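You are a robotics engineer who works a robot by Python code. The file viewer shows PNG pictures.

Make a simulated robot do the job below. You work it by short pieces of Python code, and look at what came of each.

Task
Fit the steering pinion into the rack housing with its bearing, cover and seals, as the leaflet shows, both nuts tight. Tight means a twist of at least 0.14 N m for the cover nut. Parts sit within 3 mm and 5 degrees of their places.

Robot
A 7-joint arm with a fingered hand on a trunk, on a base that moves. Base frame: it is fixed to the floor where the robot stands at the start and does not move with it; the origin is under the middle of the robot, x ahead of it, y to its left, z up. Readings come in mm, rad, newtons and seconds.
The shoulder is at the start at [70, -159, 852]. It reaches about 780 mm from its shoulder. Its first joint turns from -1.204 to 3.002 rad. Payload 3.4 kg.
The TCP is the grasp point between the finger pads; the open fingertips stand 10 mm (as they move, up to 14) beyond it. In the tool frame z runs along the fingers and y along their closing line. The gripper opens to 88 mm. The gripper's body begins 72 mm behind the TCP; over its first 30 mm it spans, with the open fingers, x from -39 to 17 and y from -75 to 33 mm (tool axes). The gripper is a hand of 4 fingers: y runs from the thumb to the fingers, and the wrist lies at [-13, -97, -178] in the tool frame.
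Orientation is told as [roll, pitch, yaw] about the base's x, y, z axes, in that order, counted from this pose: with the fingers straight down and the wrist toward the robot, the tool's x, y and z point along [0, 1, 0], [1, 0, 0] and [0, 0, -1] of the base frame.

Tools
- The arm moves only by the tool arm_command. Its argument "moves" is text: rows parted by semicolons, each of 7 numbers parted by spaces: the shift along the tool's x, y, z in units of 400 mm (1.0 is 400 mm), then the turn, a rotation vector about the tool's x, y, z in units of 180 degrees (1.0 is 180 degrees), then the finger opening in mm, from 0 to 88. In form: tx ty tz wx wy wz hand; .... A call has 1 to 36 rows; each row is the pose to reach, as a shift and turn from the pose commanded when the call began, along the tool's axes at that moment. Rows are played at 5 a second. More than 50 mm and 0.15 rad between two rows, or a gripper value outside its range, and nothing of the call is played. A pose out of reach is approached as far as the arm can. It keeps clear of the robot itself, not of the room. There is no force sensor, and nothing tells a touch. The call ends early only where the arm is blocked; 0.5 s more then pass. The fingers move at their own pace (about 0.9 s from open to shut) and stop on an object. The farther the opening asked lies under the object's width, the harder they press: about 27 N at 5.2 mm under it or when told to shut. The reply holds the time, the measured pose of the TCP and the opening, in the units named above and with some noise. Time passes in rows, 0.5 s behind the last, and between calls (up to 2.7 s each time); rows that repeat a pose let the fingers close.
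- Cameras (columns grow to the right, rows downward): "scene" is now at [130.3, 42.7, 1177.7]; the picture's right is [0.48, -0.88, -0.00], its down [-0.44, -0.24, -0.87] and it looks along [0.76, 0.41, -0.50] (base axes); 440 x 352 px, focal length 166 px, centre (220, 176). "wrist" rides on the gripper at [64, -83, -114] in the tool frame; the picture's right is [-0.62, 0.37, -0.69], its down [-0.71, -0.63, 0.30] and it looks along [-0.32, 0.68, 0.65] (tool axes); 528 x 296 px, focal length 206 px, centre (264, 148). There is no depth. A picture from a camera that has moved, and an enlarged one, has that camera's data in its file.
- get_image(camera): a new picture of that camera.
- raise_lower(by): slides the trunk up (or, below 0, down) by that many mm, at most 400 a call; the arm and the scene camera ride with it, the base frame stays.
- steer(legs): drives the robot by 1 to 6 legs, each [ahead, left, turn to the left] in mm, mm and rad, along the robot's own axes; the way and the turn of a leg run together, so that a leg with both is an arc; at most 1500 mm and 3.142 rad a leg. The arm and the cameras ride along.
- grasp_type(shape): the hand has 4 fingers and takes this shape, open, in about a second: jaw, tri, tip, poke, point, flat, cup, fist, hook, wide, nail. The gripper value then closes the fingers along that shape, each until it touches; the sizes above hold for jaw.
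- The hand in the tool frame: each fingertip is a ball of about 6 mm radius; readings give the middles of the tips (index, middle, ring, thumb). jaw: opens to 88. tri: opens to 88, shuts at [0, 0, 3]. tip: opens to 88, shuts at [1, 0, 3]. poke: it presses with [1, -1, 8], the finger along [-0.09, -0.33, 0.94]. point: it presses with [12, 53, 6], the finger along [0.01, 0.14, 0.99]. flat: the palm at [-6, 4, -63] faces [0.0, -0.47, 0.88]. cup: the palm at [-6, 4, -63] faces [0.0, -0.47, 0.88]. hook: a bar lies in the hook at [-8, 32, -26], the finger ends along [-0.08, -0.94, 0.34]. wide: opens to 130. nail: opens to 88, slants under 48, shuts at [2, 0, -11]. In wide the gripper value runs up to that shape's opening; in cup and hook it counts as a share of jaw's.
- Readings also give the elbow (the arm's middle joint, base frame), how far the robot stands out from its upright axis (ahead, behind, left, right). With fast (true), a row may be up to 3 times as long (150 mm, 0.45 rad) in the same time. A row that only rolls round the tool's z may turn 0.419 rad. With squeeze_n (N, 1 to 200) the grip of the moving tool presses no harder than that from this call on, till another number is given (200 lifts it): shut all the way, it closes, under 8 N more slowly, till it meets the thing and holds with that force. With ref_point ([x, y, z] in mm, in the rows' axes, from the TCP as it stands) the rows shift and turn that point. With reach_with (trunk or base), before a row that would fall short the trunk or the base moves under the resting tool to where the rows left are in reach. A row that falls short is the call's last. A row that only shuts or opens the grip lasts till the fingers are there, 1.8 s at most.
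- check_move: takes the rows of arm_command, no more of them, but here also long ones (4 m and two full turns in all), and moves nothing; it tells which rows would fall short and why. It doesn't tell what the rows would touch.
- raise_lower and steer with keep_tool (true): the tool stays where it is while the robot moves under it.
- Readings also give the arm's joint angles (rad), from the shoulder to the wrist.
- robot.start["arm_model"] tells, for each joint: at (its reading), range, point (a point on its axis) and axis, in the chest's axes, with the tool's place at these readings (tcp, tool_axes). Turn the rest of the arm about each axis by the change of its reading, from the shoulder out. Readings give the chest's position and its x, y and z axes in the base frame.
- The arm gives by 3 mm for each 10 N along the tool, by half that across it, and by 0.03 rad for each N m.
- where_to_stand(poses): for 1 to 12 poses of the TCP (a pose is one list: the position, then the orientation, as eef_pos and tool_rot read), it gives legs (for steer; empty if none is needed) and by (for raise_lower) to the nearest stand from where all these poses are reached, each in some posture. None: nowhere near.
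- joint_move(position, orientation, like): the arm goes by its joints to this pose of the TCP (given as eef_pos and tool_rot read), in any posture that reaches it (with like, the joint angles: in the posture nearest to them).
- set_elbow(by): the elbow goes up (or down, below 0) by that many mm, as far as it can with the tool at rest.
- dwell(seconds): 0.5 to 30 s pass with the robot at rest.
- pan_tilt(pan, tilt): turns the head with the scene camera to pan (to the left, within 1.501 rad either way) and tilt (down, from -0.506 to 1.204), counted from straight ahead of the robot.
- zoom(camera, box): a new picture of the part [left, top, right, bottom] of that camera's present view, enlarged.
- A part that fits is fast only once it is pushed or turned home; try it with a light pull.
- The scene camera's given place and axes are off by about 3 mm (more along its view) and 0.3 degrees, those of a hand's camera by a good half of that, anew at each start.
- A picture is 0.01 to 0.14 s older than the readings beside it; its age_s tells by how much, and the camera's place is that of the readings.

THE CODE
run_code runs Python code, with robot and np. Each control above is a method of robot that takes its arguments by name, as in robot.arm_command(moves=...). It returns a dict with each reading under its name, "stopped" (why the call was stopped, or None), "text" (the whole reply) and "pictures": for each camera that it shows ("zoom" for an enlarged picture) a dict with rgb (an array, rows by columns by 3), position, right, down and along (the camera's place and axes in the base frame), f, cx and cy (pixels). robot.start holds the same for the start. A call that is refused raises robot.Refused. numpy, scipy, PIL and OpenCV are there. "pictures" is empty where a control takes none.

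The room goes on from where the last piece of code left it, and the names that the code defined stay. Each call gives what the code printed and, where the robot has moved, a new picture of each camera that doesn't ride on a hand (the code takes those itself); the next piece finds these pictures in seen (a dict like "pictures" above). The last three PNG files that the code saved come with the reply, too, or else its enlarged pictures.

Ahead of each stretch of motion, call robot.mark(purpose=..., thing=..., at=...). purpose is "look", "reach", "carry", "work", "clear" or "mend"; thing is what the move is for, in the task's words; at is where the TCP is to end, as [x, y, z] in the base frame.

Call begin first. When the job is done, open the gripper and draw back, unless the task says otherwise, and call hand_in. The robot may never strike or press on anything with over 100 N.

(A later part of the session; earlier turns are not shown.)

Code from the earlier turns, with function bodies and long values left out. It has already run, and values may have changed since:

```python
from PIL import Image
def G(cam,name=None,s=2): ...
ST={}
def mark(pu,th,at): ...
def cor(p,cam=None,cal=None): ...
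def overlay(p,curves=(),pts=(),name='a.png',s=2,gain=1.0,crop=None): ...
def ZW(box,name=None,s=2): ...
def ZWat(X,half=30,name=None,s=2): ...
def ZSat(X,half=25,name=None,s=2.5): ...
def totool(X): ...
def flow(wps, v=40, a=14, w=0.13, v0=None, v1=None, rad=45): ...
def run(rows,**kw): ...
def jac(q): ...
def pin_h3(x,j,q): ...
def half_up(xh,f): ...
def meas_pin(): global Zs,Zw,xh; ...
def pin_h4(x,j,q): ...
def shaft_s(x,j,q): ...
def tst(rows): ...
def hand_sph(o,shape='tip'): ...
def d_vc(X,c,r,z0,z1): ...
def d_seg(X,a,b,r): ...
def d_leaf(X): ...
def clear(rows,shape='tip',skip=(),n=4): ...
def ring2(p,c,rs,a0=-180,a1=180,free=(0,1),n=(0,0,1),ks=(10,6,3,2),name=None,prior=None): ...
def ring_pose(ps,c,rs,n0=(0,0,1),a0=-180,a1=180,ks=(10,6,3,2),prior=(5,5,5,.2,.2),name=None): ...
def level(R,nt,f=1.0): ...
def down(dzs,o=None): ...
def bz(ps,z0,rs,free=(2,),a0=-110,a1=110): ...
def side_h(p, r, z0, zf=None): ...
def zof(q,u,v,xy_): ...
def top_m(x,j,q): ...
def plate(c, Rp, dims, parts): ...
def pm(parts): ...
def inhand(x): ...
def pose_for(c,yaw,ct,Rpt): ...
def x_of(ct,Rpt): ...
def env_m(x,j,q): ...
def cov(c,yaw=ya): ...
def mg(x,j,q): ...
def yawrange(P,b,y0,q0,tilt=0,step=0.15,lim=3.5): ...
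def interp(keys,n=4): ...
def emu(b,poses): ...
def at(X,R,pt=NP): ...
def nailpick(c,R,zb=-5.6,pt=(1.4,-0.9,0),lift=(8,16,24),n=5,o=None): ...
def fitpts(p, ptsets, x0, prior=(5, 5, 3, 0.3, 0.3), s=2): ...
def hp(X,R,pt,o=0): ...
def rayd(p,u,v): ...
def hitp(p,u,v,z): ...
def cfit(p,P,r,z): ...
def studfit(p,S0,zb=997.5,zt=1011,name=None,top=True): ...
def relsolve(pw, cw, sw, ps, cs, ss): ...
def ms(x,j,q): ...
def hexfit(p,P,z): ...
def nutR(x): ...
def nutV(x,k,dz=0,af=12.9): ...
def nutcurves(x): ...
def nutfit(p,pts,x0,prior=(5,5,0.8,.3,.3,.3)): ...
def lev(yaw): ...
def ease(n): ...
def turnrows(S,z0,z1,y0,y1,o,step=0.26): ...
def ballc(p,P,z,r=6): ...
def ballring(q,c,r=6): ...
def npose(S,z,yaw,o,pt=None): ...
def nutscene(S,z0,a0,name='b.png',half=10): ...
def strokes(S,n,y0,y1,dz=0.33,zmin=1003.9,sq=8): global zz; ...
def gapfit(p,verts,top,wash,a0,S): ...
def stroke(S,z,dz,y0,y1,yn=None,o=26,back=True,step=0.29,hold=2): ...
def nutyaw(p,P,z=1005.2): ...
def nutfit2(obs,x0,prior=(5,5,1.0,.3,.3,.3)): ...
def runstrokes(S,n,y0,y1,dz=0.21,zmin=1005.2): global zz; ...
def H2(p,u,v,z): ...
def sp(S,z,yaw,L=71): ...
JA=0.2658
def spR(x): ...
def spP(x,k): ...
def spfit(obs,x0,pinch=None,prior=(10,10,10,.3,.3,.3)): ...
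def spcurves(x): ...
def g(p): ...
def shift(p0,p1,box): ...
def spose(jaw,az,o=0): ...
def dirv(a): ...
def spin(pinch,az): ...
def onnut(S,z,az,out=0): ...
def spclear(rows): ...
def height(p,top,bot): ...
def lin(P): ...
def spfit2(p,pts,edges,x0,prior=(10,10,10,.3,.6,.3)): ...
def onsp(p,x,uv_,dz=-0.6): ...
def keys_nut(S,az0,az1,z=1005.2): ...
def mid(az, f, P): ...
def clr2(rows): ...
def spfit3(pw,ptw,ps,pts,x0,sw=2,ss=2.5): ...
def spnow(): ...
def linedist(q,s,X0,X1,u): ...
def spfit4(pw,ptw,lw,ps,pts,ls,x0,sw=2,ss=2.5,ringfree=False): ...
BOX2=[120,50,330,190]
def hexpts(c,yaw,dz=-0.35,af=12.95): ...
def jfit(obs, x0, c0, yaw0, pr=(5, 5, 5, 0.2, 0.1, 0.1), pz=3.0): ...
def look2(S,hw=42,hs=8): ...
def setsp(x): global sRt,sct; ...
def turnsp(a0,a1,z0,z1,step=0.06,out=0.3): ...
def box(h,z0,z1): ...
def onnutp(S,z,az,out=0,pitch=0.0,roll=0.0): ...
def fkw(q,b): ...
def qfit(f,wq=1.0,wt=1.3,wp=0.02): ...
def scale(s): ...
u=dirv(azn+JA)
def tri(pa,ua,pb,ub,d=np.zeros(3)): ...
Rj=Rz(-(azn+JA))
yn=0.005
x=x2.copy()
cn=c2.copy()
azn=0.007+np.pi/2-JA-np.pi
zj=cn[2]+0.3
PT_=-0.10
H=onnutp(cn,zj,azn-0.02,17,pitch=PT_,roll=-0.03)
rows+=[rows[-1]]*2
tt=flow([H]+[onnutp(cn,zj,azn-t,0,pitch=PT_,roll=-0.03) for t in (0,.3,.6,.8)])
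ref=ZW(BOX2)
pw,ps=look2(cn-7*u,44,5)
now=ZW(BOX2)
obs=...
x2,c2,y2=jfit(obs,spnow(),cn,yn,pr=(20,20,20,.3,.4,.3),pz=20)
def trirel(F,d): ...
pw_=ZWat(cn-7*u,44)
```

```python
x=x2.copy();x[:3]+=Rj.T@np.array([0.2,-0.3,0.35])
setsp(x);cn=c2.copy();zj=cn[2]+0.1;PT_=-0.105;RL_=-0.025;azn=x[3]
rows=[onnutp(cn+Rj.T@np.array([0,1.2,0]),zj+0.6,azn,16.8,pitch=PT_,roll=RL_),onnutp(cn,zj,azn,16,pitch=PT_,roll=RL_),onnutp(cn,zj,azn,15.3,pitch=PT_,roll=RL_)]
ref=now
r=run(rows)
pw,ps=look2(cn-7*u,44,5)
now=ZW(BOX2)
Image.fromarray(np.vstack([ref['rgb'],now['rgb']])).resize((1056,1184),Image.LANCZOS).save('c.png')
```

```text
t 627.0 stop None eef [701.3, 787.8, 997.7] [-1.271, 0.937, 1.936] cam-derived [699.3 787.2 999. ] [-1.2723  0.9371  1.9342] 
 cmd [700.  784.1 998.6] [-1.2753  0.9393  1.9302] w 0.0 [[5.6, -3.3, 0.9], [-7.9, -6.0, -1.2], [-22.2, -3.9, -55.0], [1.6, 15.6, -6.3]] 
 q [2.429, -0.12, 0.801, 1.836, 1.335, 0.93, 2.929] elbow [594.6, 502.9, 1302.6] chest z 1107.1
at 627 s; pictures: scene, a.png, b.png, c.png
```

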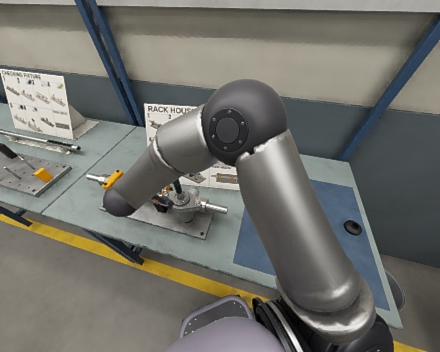

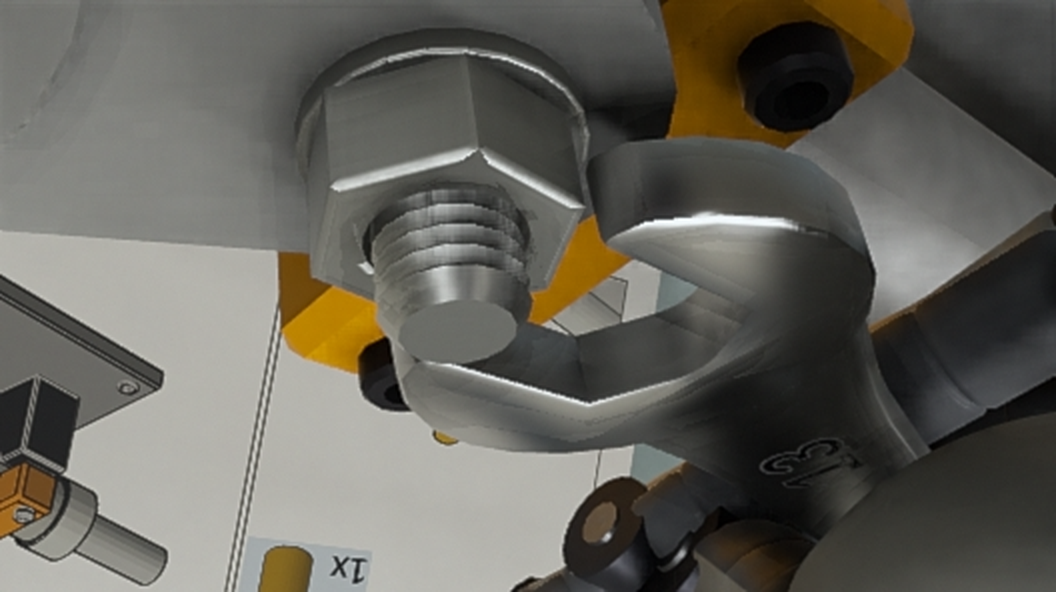

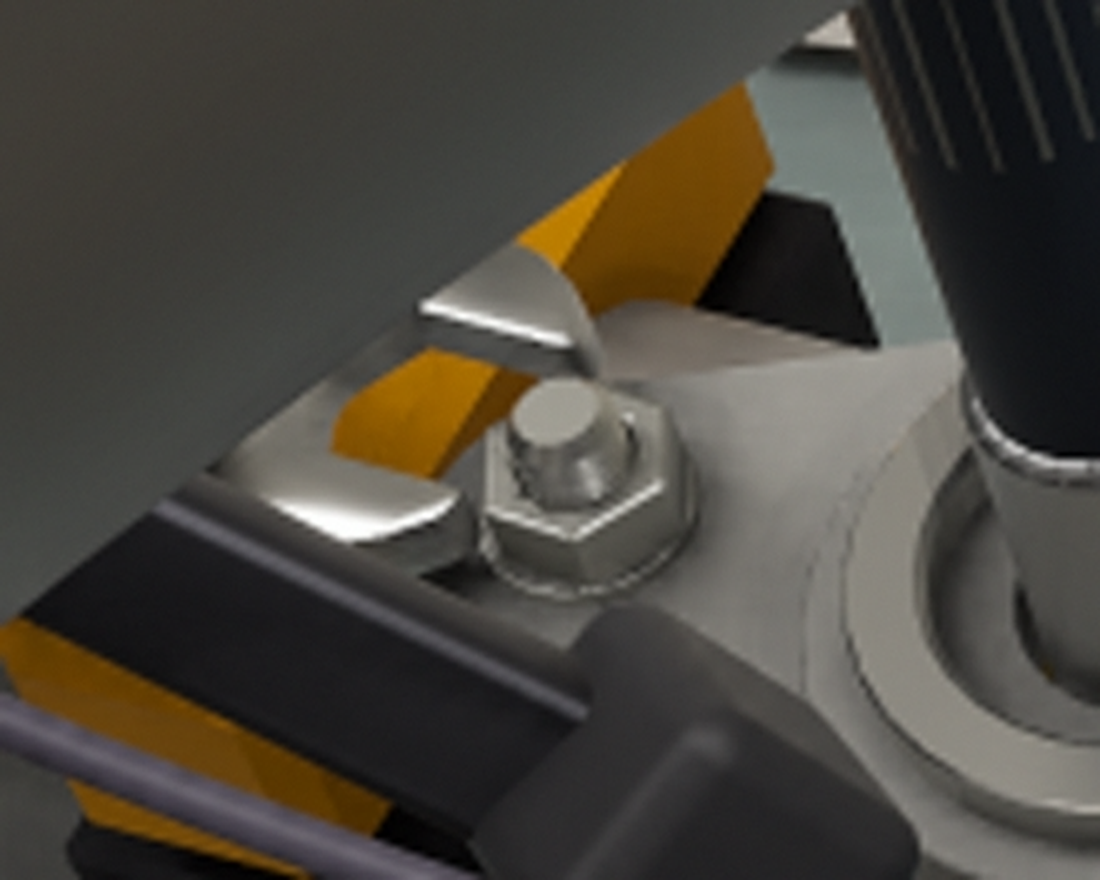

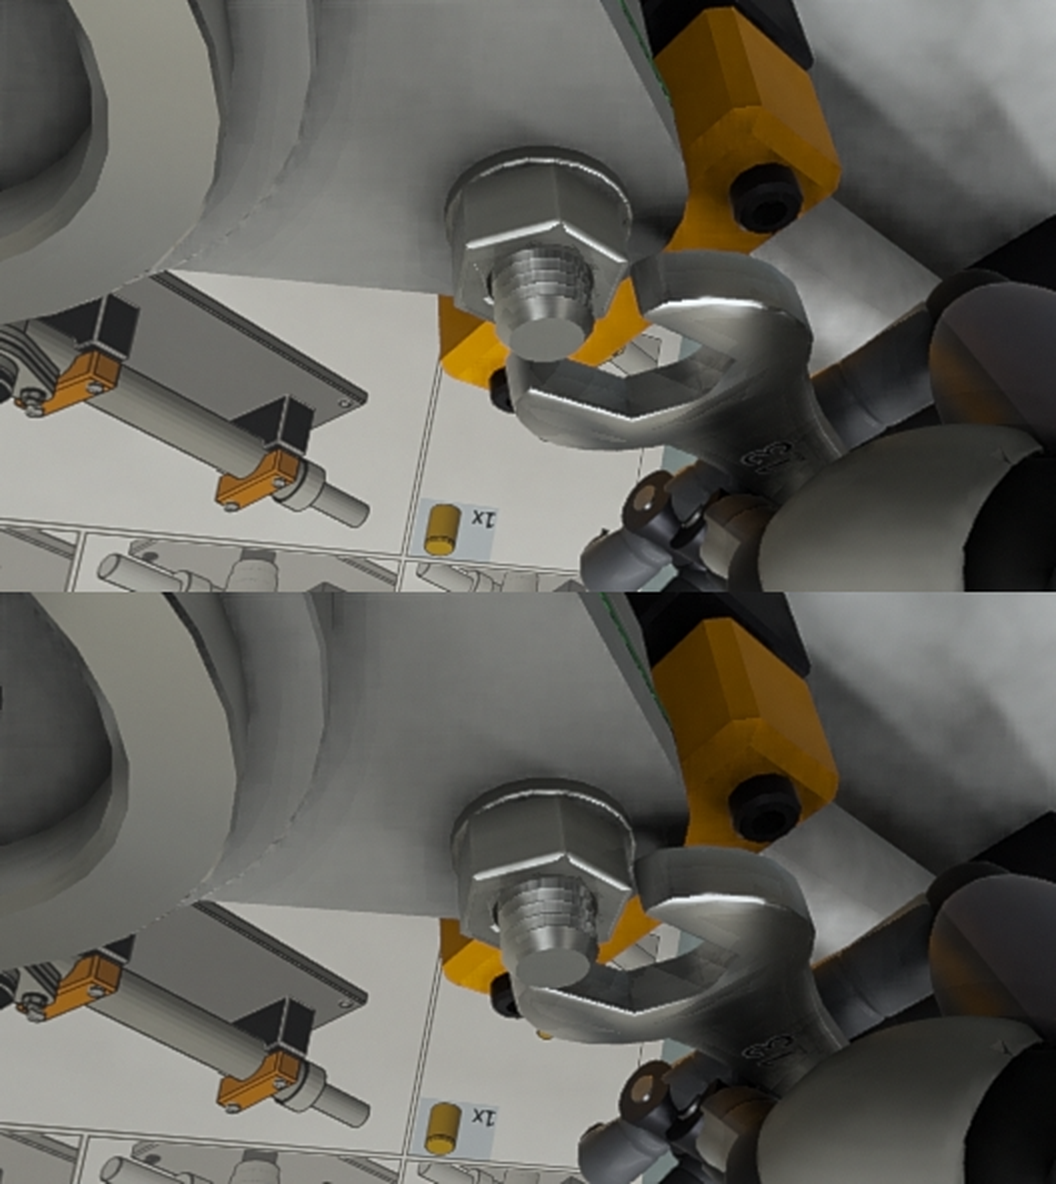

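```python
obs=[(pw,dict(D=(606,243),C=(753,312),B=(589,405),Bb=(577,337),Db=(586,168)),[(328,189),(479,146),(586,209),(548,290),(311,277)],(457,331),[(810,465)]),
     (ps,dict(A=(570,340),B=(422,308),Bb=(434,349),D=(461,492)),[(485,513),(574,541),(666,488),(665,403)],(556,412),[])]
print(spnow().round(3))
x2,c2,y2=jfit(obs,spnow(),cn,yn,pr=(.7,.7,.7,.02,.03,.02),pz=1.5)
trirel(dict(stud=((457,331),(556,412)),n1=((586,209),(485,513)),n2=((479,146),(574,541)),n3=((328,189),(666,488)),B=((589,405),(422,308)),Bb=((577,337),(434,349)),D=((606,243),(461,492))),np.array([0.3,6,-1.5]))
nm,S=hand_sph(0,'tri');X=ST['p']+S[:,:3]@ST['R'].T
for n_,x_,s_ in zip(nm,X,S):
    if x_[2]-s_[3]<980: print(n_,x_.round(),round(x_[2]-s_[3]))
```

```text
[ 648.038  728.063 1005.726   -1.819   -0.025   -0.105]
spanner [ 647.865  727.6   1006.317   -1.83    -0.015   -0.128] nut [ 646.69  712.15 1006.47] yaw 0.007 d [ 1.6  5.6 -1.7] max res 4.5
  nut from jaw centre: ahead 15.44 left -1.28, jaw top -0.16 above nut top; jaw angle off flats -0.000
stud [0.  0.  5.6]
n1 [-2.62 -7.53  1.37]
n2 [ 3.18 -6.07 -1.11]
n3 [ 7.46  0.25 -0.55]
B [-16.97   6.56   1.84]
Bb [-17.63   6.89  -3.86]
D [-4.6  -6.99  2.39]
idip [688. 785. 984.] 977
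idip [679. 785. 983.] 976
idip [670. 785. 983.] 975
iprox [670. 785. 983.] 975
iprox [656. 783. 983.] 975
iprox [642. 781. 982.] 974
iprox [628. 778. 982.] 974
at 627 s; pictures: none, as the robot has not moved
```

```python
x=x2.copy();x[:3]+=Rj.T@np.array([0.2,-0.3,0.3]);setsp(x);cn=c2.copy();zj=cn[2]+0.1;PT_=-0.12;RL_=-0.015;azn=x[3]
rows=[onnutp(cn,zj,azn,o_,pitch=PT_,roll=RL_) for o_ in (15,13.5,12,10.3,9)]
r=run(rows)
pw,ps=look2(cn-5*u,44,5)
```

```text
t 628.6 stop None eef [700.8, 781.4, 1000.0] [-1.287, 0.938, 1.924] cam-derived [ 698.4  780.  1000.1] [-1.2872  0.9385  1.9229] 
 cmd [699.1 777.9 999.1] [-1.2831  0.9332  1.9239] w 0.0 [[6.1, -2.4, 1.8], [-7.9, -3.6, 0.4], [-22.2, -3.9, -55.0], [0.6, 8.4, -1.2]] 
 q [2.443, -0.113, 0.799, 1.868, 1.319, 0.937, 2.953] elbow [594.8, 498.1, 1304.7] chest z 1107.1
at 629 s; pictures: scene, a.png, b.png
```

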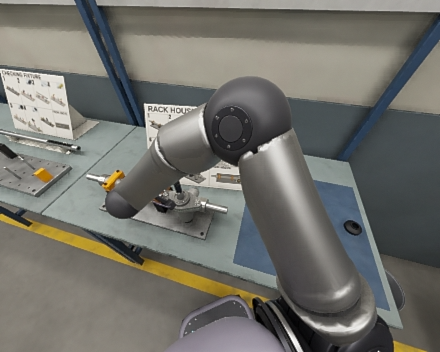

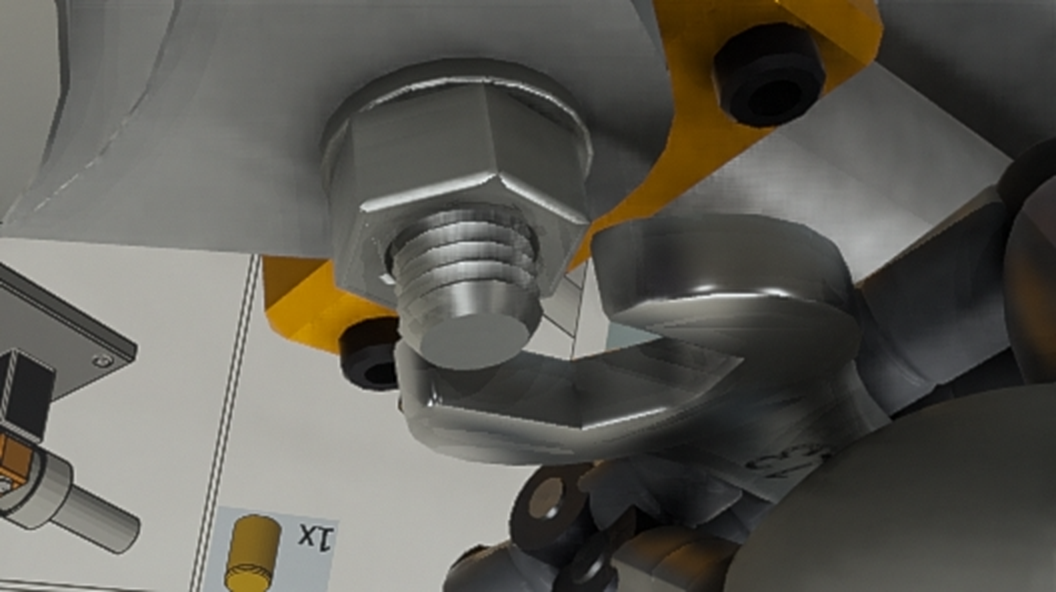

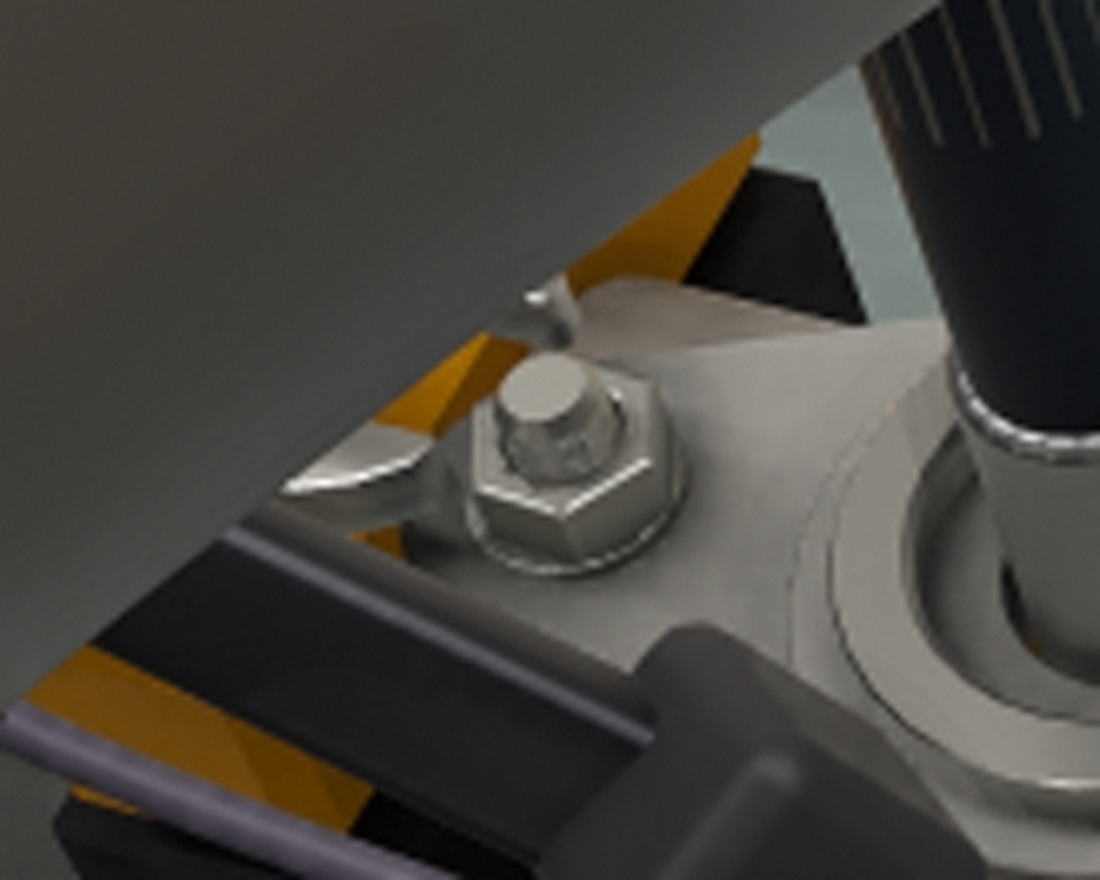

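```python
obs=[(pw,dict(D=(607,317),C=(745,357),B=(583,431),A=(425,405),Bb=(574,362),Db=(592,238)),[(359,208),(496,172),(592,222),(335,284)],(474,341),[(790,463)]),
     (ps,dict(A=(544,297),D=(435,440),Ab=(560,346)),[(471,488),(562,515),(653,462),(652,378)],(542,387),[])]
print(spnow().round(3))
x2,c2,y2=jfit(obs,spnow(),cn,yn,pr=(20,20,20,.3,.4,.3),pz=1.5)
print(totool(x2[:3]),ST['R'].T@spR(x2), 'ring',spP(x2,'ring').round())
now=ZW([200,90,400,240],'a.png',2)
pw_=ZWat(cn-5*u,44)
overlay(pw_,spcurves(x2)+[hexpts(c2,y2)],name='b.png',s=2,gain=1.3);
p2=ZSat(np.array([680,830,980]),45,'c.png',2.5)
```

```text
[ 646.626  721.148 1006.575   -1.83    -0.015   -0.12 ]
spanner [ 648.927  728.809 1007.881   -1.789   -0.092   -0.131] nut [ 648.1   713.28 1004.55] yaw 0.008 d [ 0.5  5.  -0.3] max res 4.4
  nut from jaw centre: ahead 15.47 left -1.56, jaw top 3.33 above nut top; jaw angle off flats 0.039
[ 35.27839891 -24.16491137 -56.36778192] [[ 0.71976554  0.23914759 -0.6517254 ]
 [-0.60174908 -0.25320794 -0.75748517]
 [-0.3461728   0.93738688 -0.03834351]] ring [681. 874. 990.]
at 632 s; pictures: a.png, b.png, c.png
```

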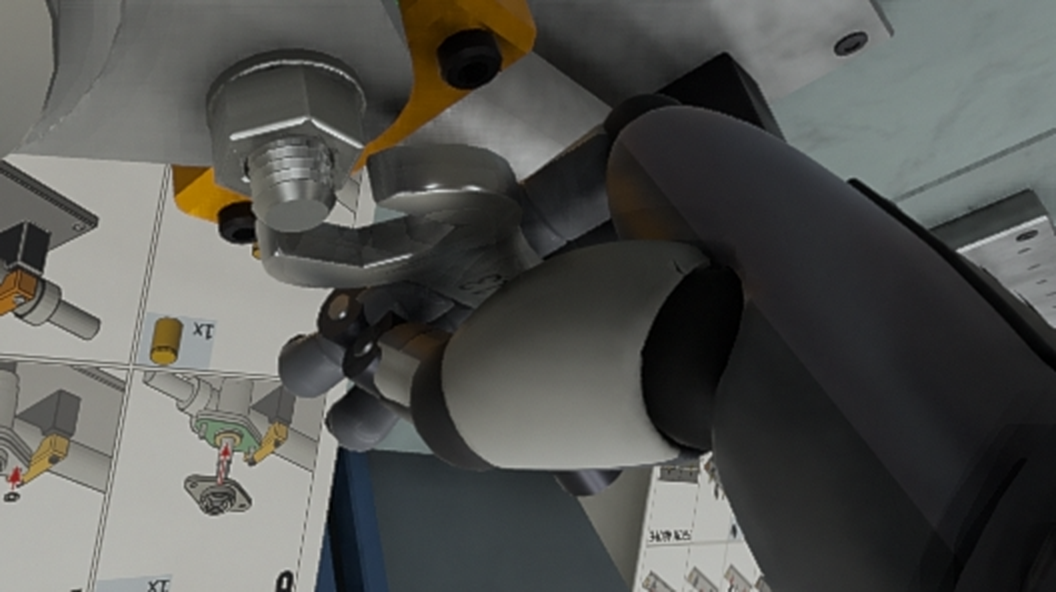

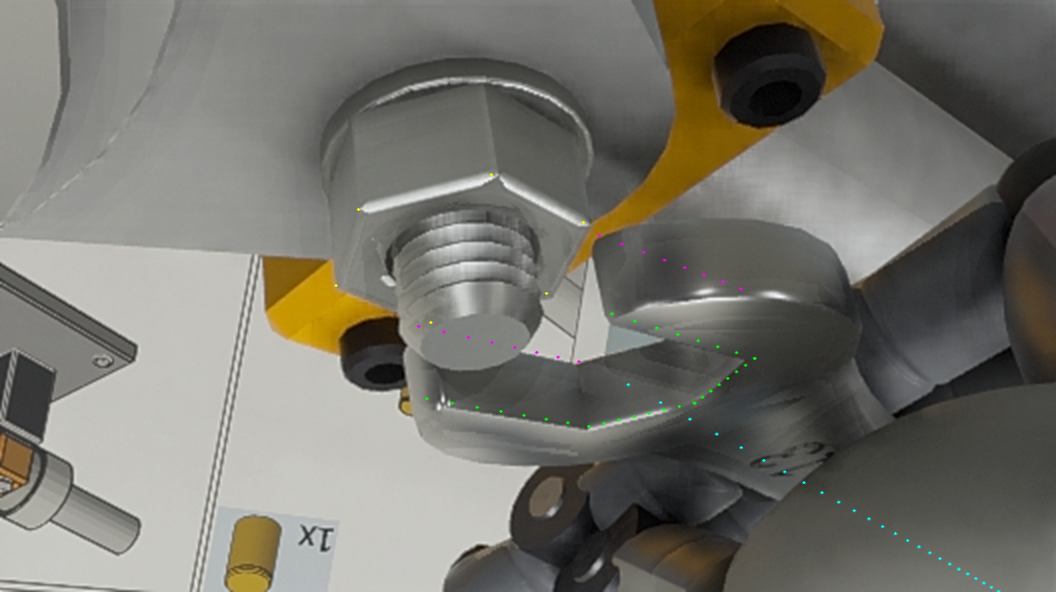

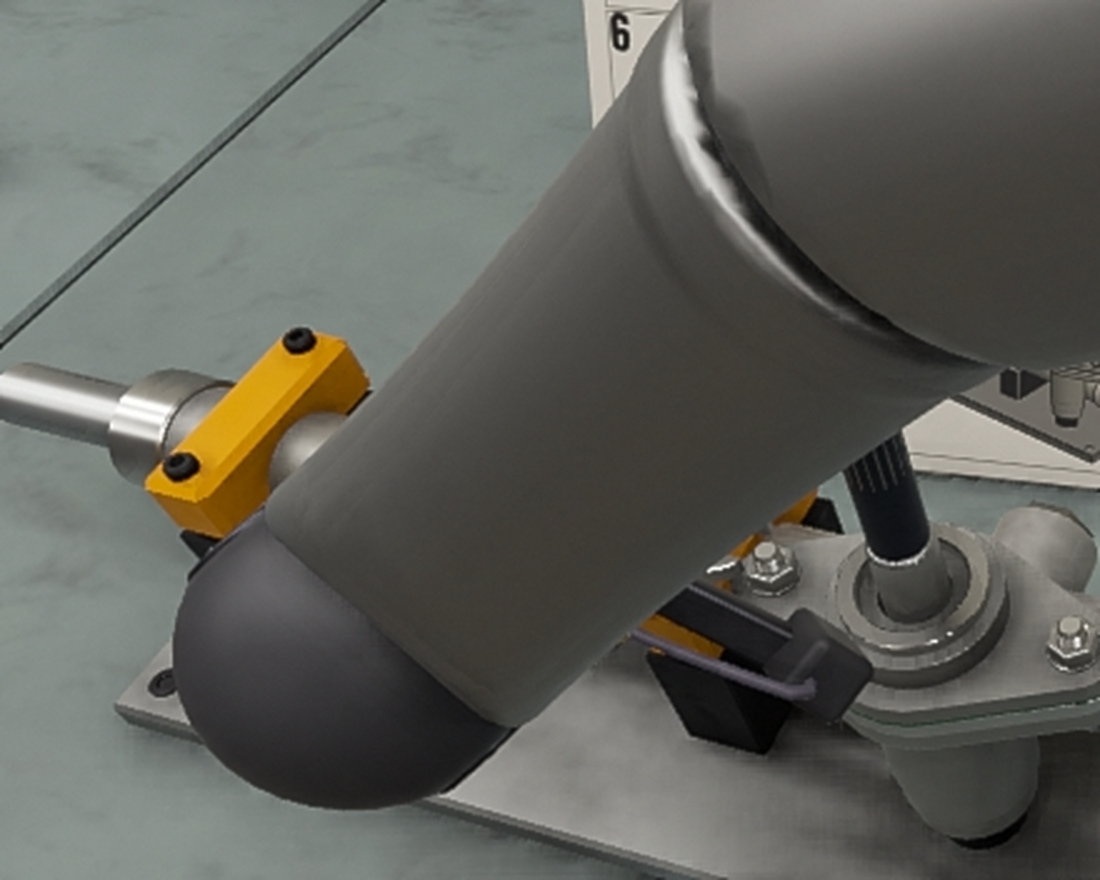

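```python
setsp(x2);cn=c2.copy();azn=0.008+np.pi/2-JA-np.pi;PT_=-0.09;RL_=-0.07
zt=cn[2]+7.3
rows=[onnutp(cn+Rj.T@np.array([0,1.5,0]),cn[2]+5.5,x2[3],16,pitch=-0.12,roll=-0.09),onnutp(cn+Rj.T@np.array([0,1.,0]),zt,x2[3]-0.01,15,pitch=-0.11,roll=-0.08)]
rows+=[onnutp(cn,zt,azn+0.015,o_,pitch=PT_,roll=RL_) for o_ in (12,8.5,5,2.5,1.2)]
tt=rows+[onnutp(cn,cn[2],azn-t,0,pitch=-0.05,roll=-0.05) for t in (0,.1,.2,.3,.4,.5,.6)]
print(clr2(rows)[0],clr2(tt)[0],tst(tt))
nm,S=hand_sph(0,'tri')
for k in (6,7,10,13):
    X=tt[k][0]+S[:,:3]@tt[k][1].T;j=np.argsort(X[:,2]-S[:,3])[:2];print([(nm[i],X[i].round(),round(X[i,2]-S[i,3])) for i in j])
```

```text
[(11.5, 'clamp', 'iprox', 0), (19.7, 'shaft', 'cam', 0), (21.6, 'studs', 'thenar', 6)] [(6.4, 'clamp', 'iprox', 11), (15.6, 'studs', 'thenar', 7), (19.7, 'shaft', 'cam', 0)] every row is in reach
[('iprox', array([628., 759., 987.]), 979), ('iprox', array([642., 761., 988.]), 980)]
[('iprox', array([630., 759., 981.]), 973), ('iprox', array([643., 761., 982.]), 974)]
[('iprox', array([644., 763., 981.]), 973), ('iprox', array([658., 760., 982.]), 974)]
[('iprox', array([659., 762., 981.]), 973), ('iprox', array([671., 755., 982.]), 974)]
at 634 s; pictures: scene
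```

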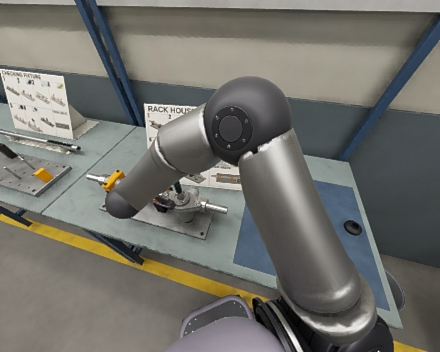

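```python
pw2=ZWat(cn-5*u,44)
a=ZW([200,90,400,240])
Image.fromarray(np.vstack([now['rgb'],a['rgb']])).resize((1056,1184),Image.LANCZOS).save('a.png')
```

```text
at 636 s; pictures: a.png
```

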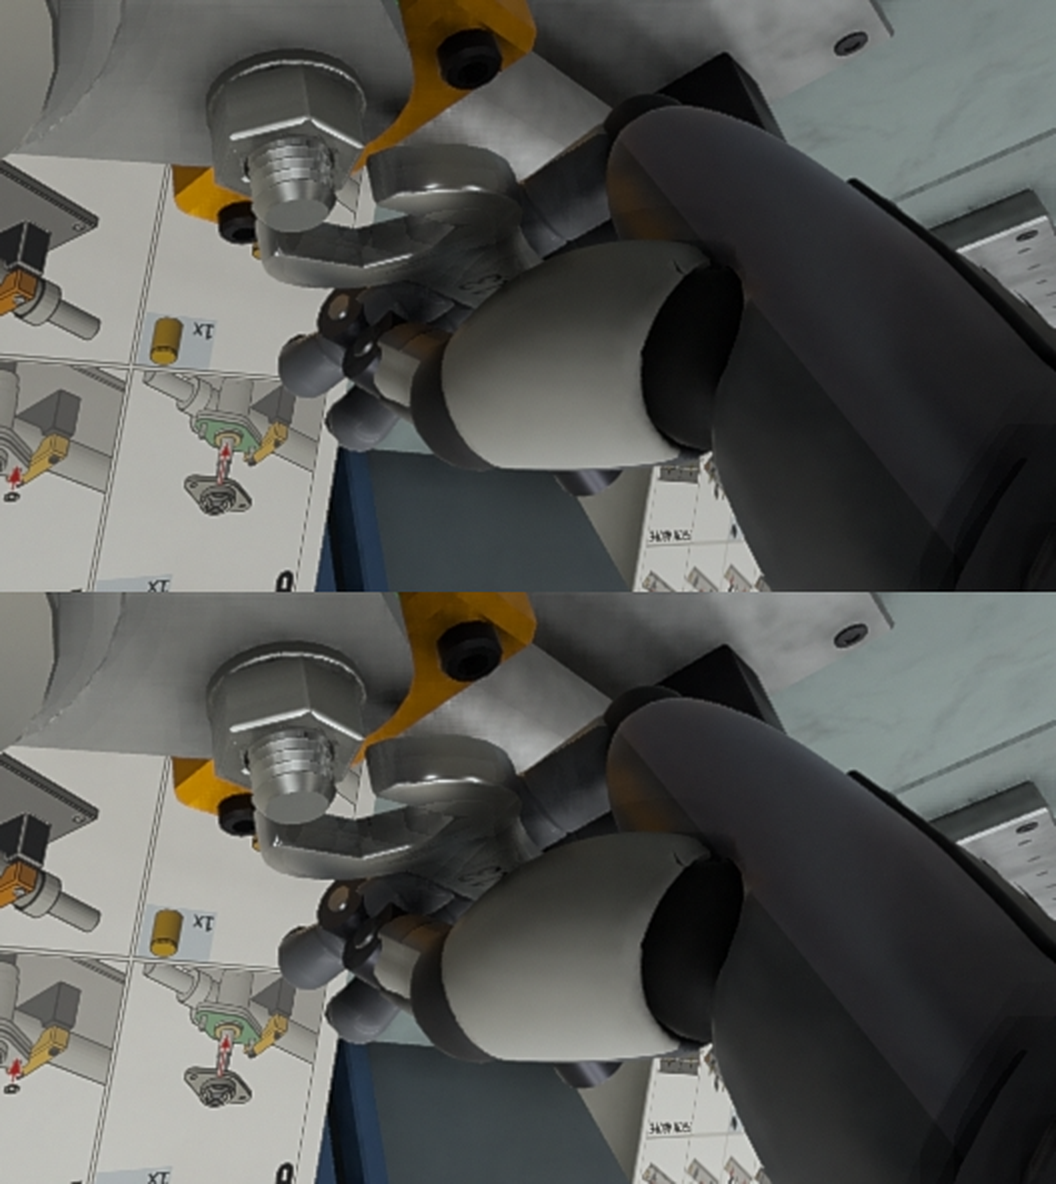

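```python
ref=a
mark('reach','left nut with the spanner',rows[-1][0])
r=run(rows[:4])
now=ZW([200,90,400,240])
Image.fromarray(np.vstack([ref['rgb'],now['rgb']])).resize((1056,1184),Image.LANCZOS).save('c.png')
pw,ps=look2(cn-5*u+[0,0,3],44,5)
```

```text
t 637.3 stop None eef [700.0, 772.2, 1007.0] [-1.351, 0.911, 1.85] cam-derived [ 698.9  771.1 1005.8] [-1.3543  0.9123  1.8475] 
 cmd [ 699.4  770.  1006.4] [-1.3501  0.9092  1.8486] w 0.0 [[6.1, -2.4, 1.8], [-7.9, -3.6, 0.4], [-22.2, -3.9, -55.0], [0.1, 9.2, -2.2]] 
 q [2.426, -0.066, 0.84, 1.913, 1.246, 1.026, 3.007] elbow [602.0, 491.3, 1300.7] chest z 1106.6
at 638 s; pictures: scene, c.png, a.png, b.png
```

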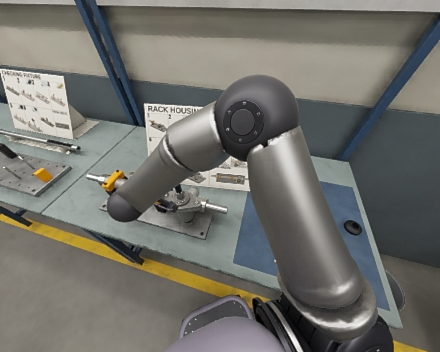

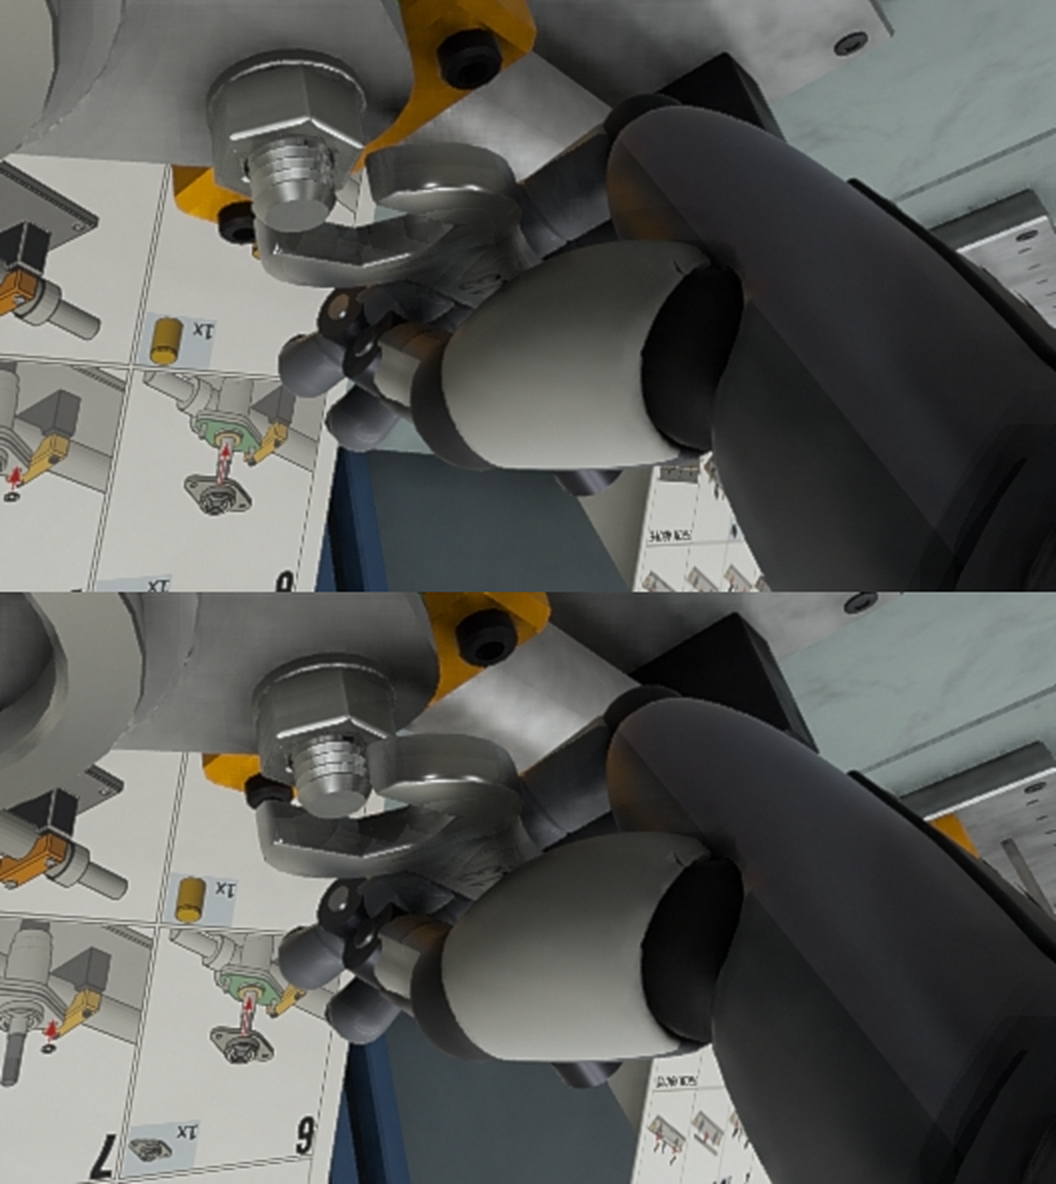

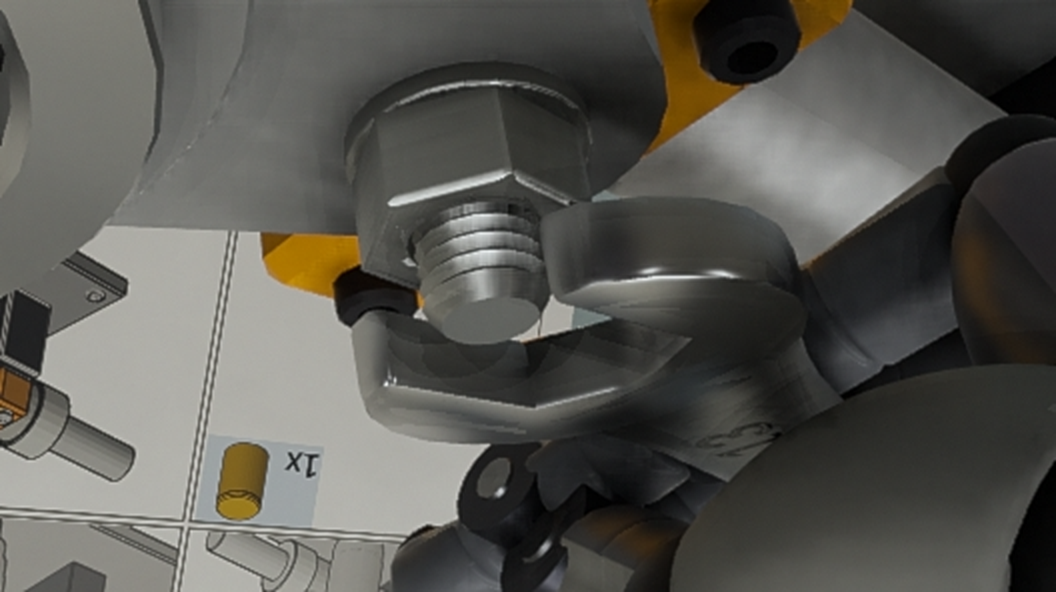

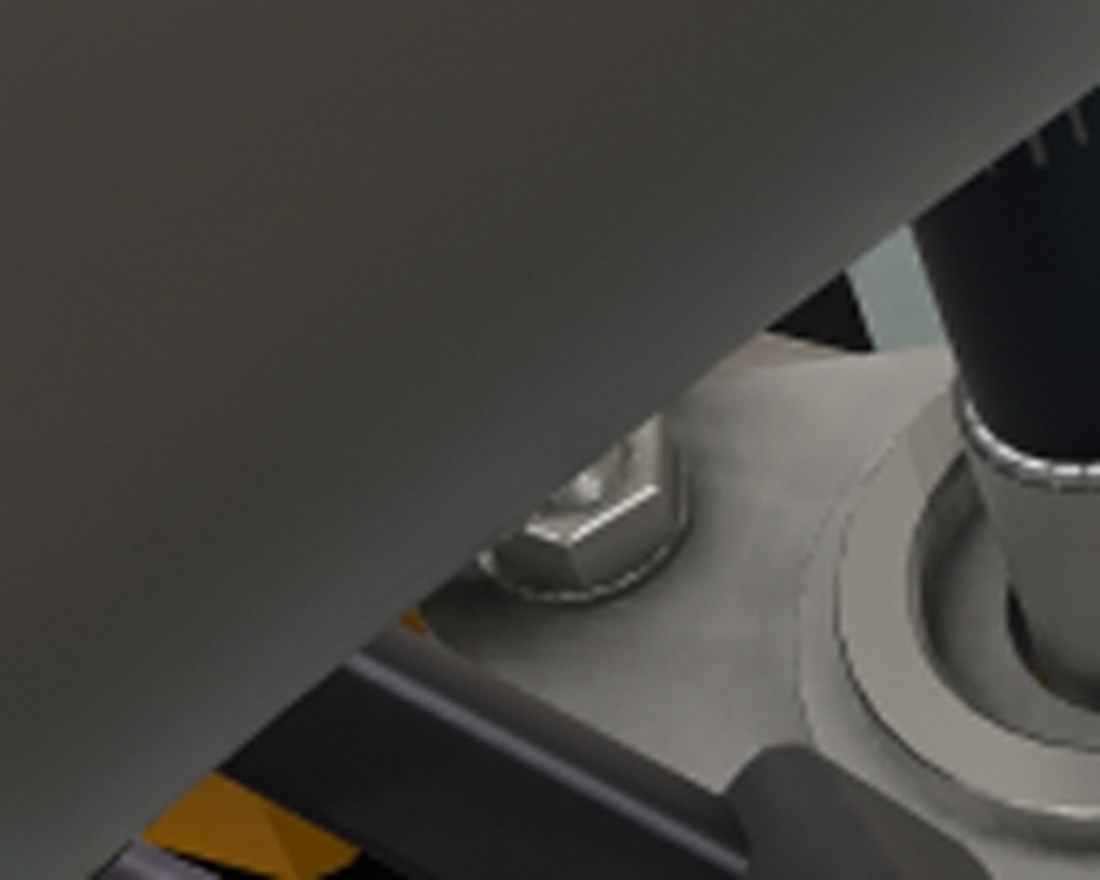

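```python
obs=[(pw,dict(D=(556,297),C=(693,338),B=(531,408),A=(378,383),Bb=(524,341),Db=(540,220)),[(387,205),(512,169),(360,270)],(491,320),[(740,443)])]
print(spnow().round(3))
x2,c2,y2=jfit(obs,spnow(),cn,yn,pr=(.4,.4,.4,.02,.03,.02),pz=3)
x1,c1,y1=jfit(obs,spnow(),cn,yn,pr=(20,20,20,.2,.3,.2),pz=3)
overlay(pw,spcurves(x2)+[hexpts(c2,y2)],name='a.png',s=2,gain=1.4);
pz=ZWat(cn+[0,0,2],26,None,2);overlay(pz,[],name='b.png',s=2,gain=1.5);
print(cor(ps)['position'])
```

```text
[ 647.908  721.782 1011.854   -1.814   -0.07    -0.09 ]
spanner [ 648.297  721.899 1011.64    -1.81    -0.059   -0.104] nut [ 646.6   712.32 1006.42] yaw 0.003 d [0. 0. 0.] max res 2.0
  nut from jaw centre: ahead 9.53 left -1.95, jaw top 5.22 above nut top; jaw angle off flats 0.023
spanner [ 649.571  723.563 1010.58    -1.813   -0.052   -0.102] nut [ 646.65  712.37 1006.38] yaw 0.003 d [0. 0. 0.] max res 1.2
  nut from jaw centre: ahead 11.12 left -3.19, jaw top 4.20 above nut top; jaw angle off flats 0.021
[ 436.01277673  473.15099589 1403.35477258]
at 640 s; pictures: a.png, b.png
```

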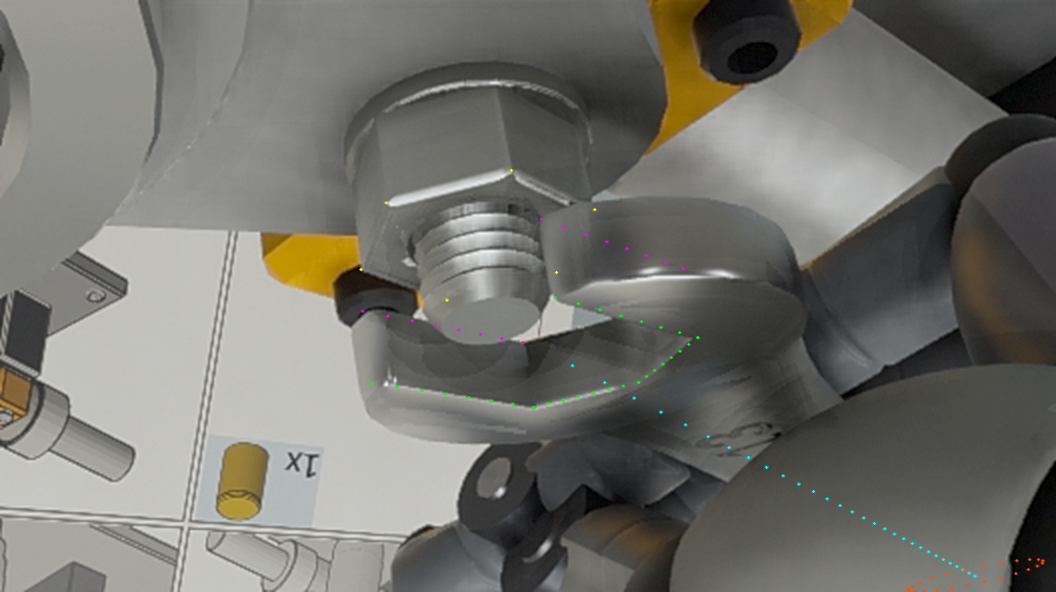

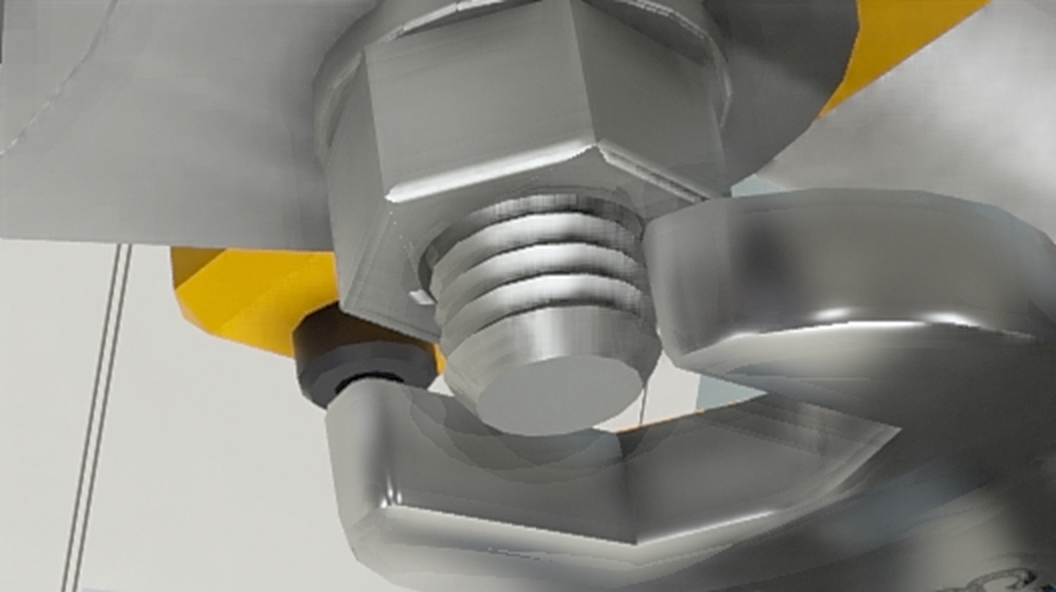

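```python
cn=np.array([647.1,712.75,1006.0]);setsp(x2)
azn=-1.825;PT_=-0.10;RL_=-0.055
rows=[onnutp(cn,1011.5,azn,8,pitch=PT_,roll=RL_),onnutp(cn,1010.6,azn,7,pitch=PT_,roll=RL_),onnutp(cn,1009,azn,6.5,pitch=PT_,roll=RL_),onnutp(cn,1007.3,azn,6.5,pitch=PT_,roll=RL_)]
print(tst(rows))
ref=now
r=run(rows)
now=ZW([200,90,400,240])
Image.fromarray(np.vstack([ref['rgb'],now['rgb']])).resize((1056,1184),Image.LANCZOS).save('c.png')
pw=ZWat(cn-3*u,38,None,2);overlay(pw,[],name='a.png',s=2,gain=1.4);
```

```text
every row is in reach
t 643.7 stop None eef [699.0, 769.3, 1002.7] [-1.368, 0.913, 1.82] cam-derived [ 698.6  767.8 1002. ] [-1.3672  0.9145  1.8206] 
 cmd [ 698.8  766.6 1002.4] [-1.3594  0.908   1.8269] w 0.0 [[6.1, -2.4, 1.8], [-7.9, -3.6, 0.4], [-22.2, -3.9, -55.0], [0.1, 9.2, -2.2]] 
 q [2.358, -0.024, 0.885, 1.923, 1.194, 1.121, 3.007] elbow [620.5, 491.6, 1290.5] chest z 1106.7
at 644 s; pictures: scene, c.png, a.png
```

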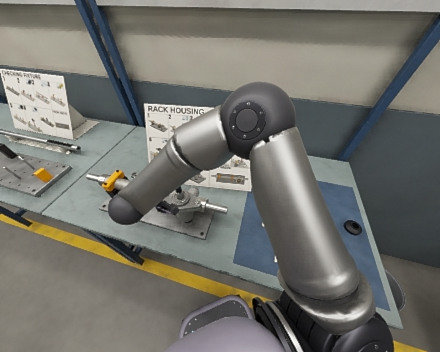

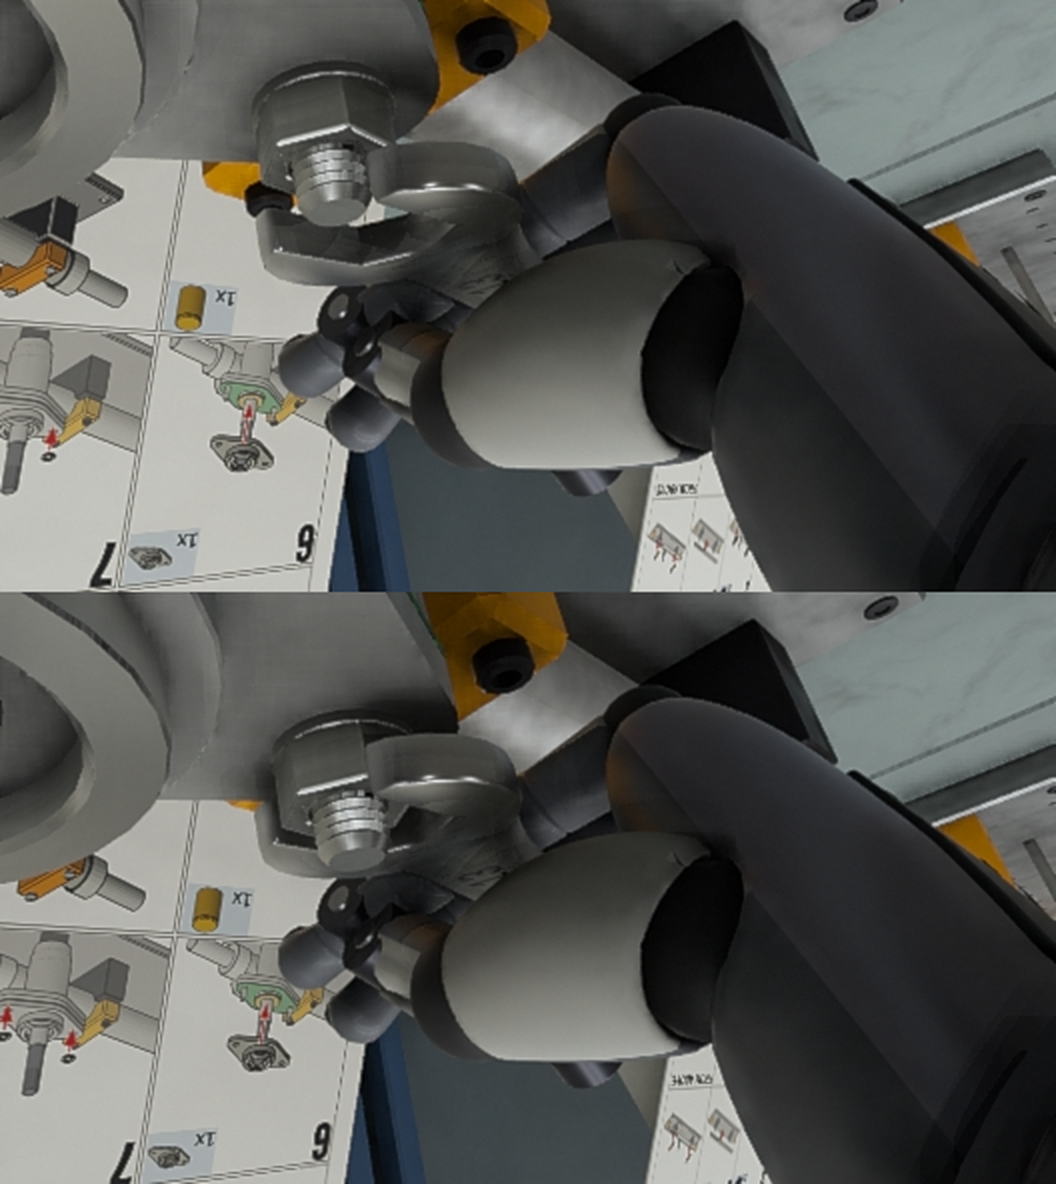

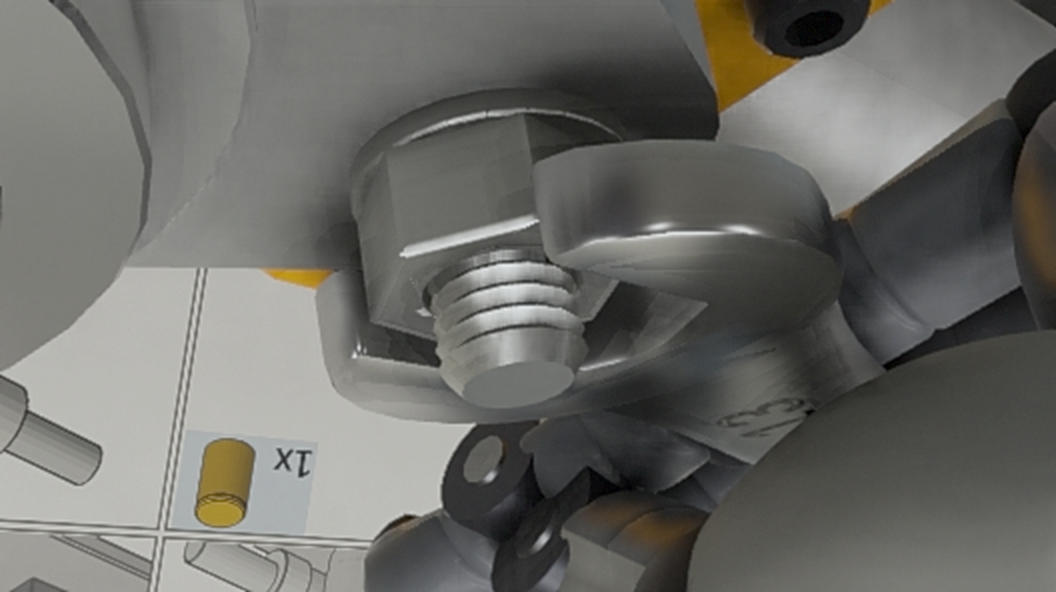

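```python
rows=[onnutp(cn,z_,azn,o_,pitch=p_,roll=RL_) for z_,o_,p_ in ((1006.8,5,-0.09),(1006.3,3.2,-0.08),(1006.0,1.6,-0.07))]
ref=now
r=run(rows)
now=ZW([200,90,400,240])
Image.fromarray(np.vstack([ref['rgb'],now['rgb']])).resize((1056,1184),Image.LANCZOS).save('c.png')
pw=ZWat(cn-3*u,38,None,2);overlay(pw,[],name='a.png',s=2,gain=1.4);
print(tst([onnutp(cn,1006,azn-t,1.3,pitch=-0.07,roll=RL_) for t in np.arange(0.1,0.95,0.1)]))
```

```text
t 647.4 stop None eef [701.2, 764.6, 1003.9] [-1.384, 0.883, 1.808] cam-derived [ 699.5  764.1 1002.8] [-1.3813  0.8842  1.8087] 
 cmd [ 698.9  761.9 1002.9] [-1.3824  0.8816  1.8089] w 0.0 [[6.1, -2.4, 1.8], [-7.9, -3.6, 0.4], [-22.2, -3.9, -55.0], [0.1, 9.2, -2.2]] 
 q [2.272, 0.059, 0.955, 1.957, 1.093, 1.223, 3.009] elbow [647.5, 484.5, 1277.9] chest z 1107.4
would fall short: row 7.. (row 7: joint 6, 7 at its end (1 is at the shoulder); short by 3.0 mm and 0.035 rad; another posture of the arm re
at 649 s; pictures: scene, c.png, a.png
```

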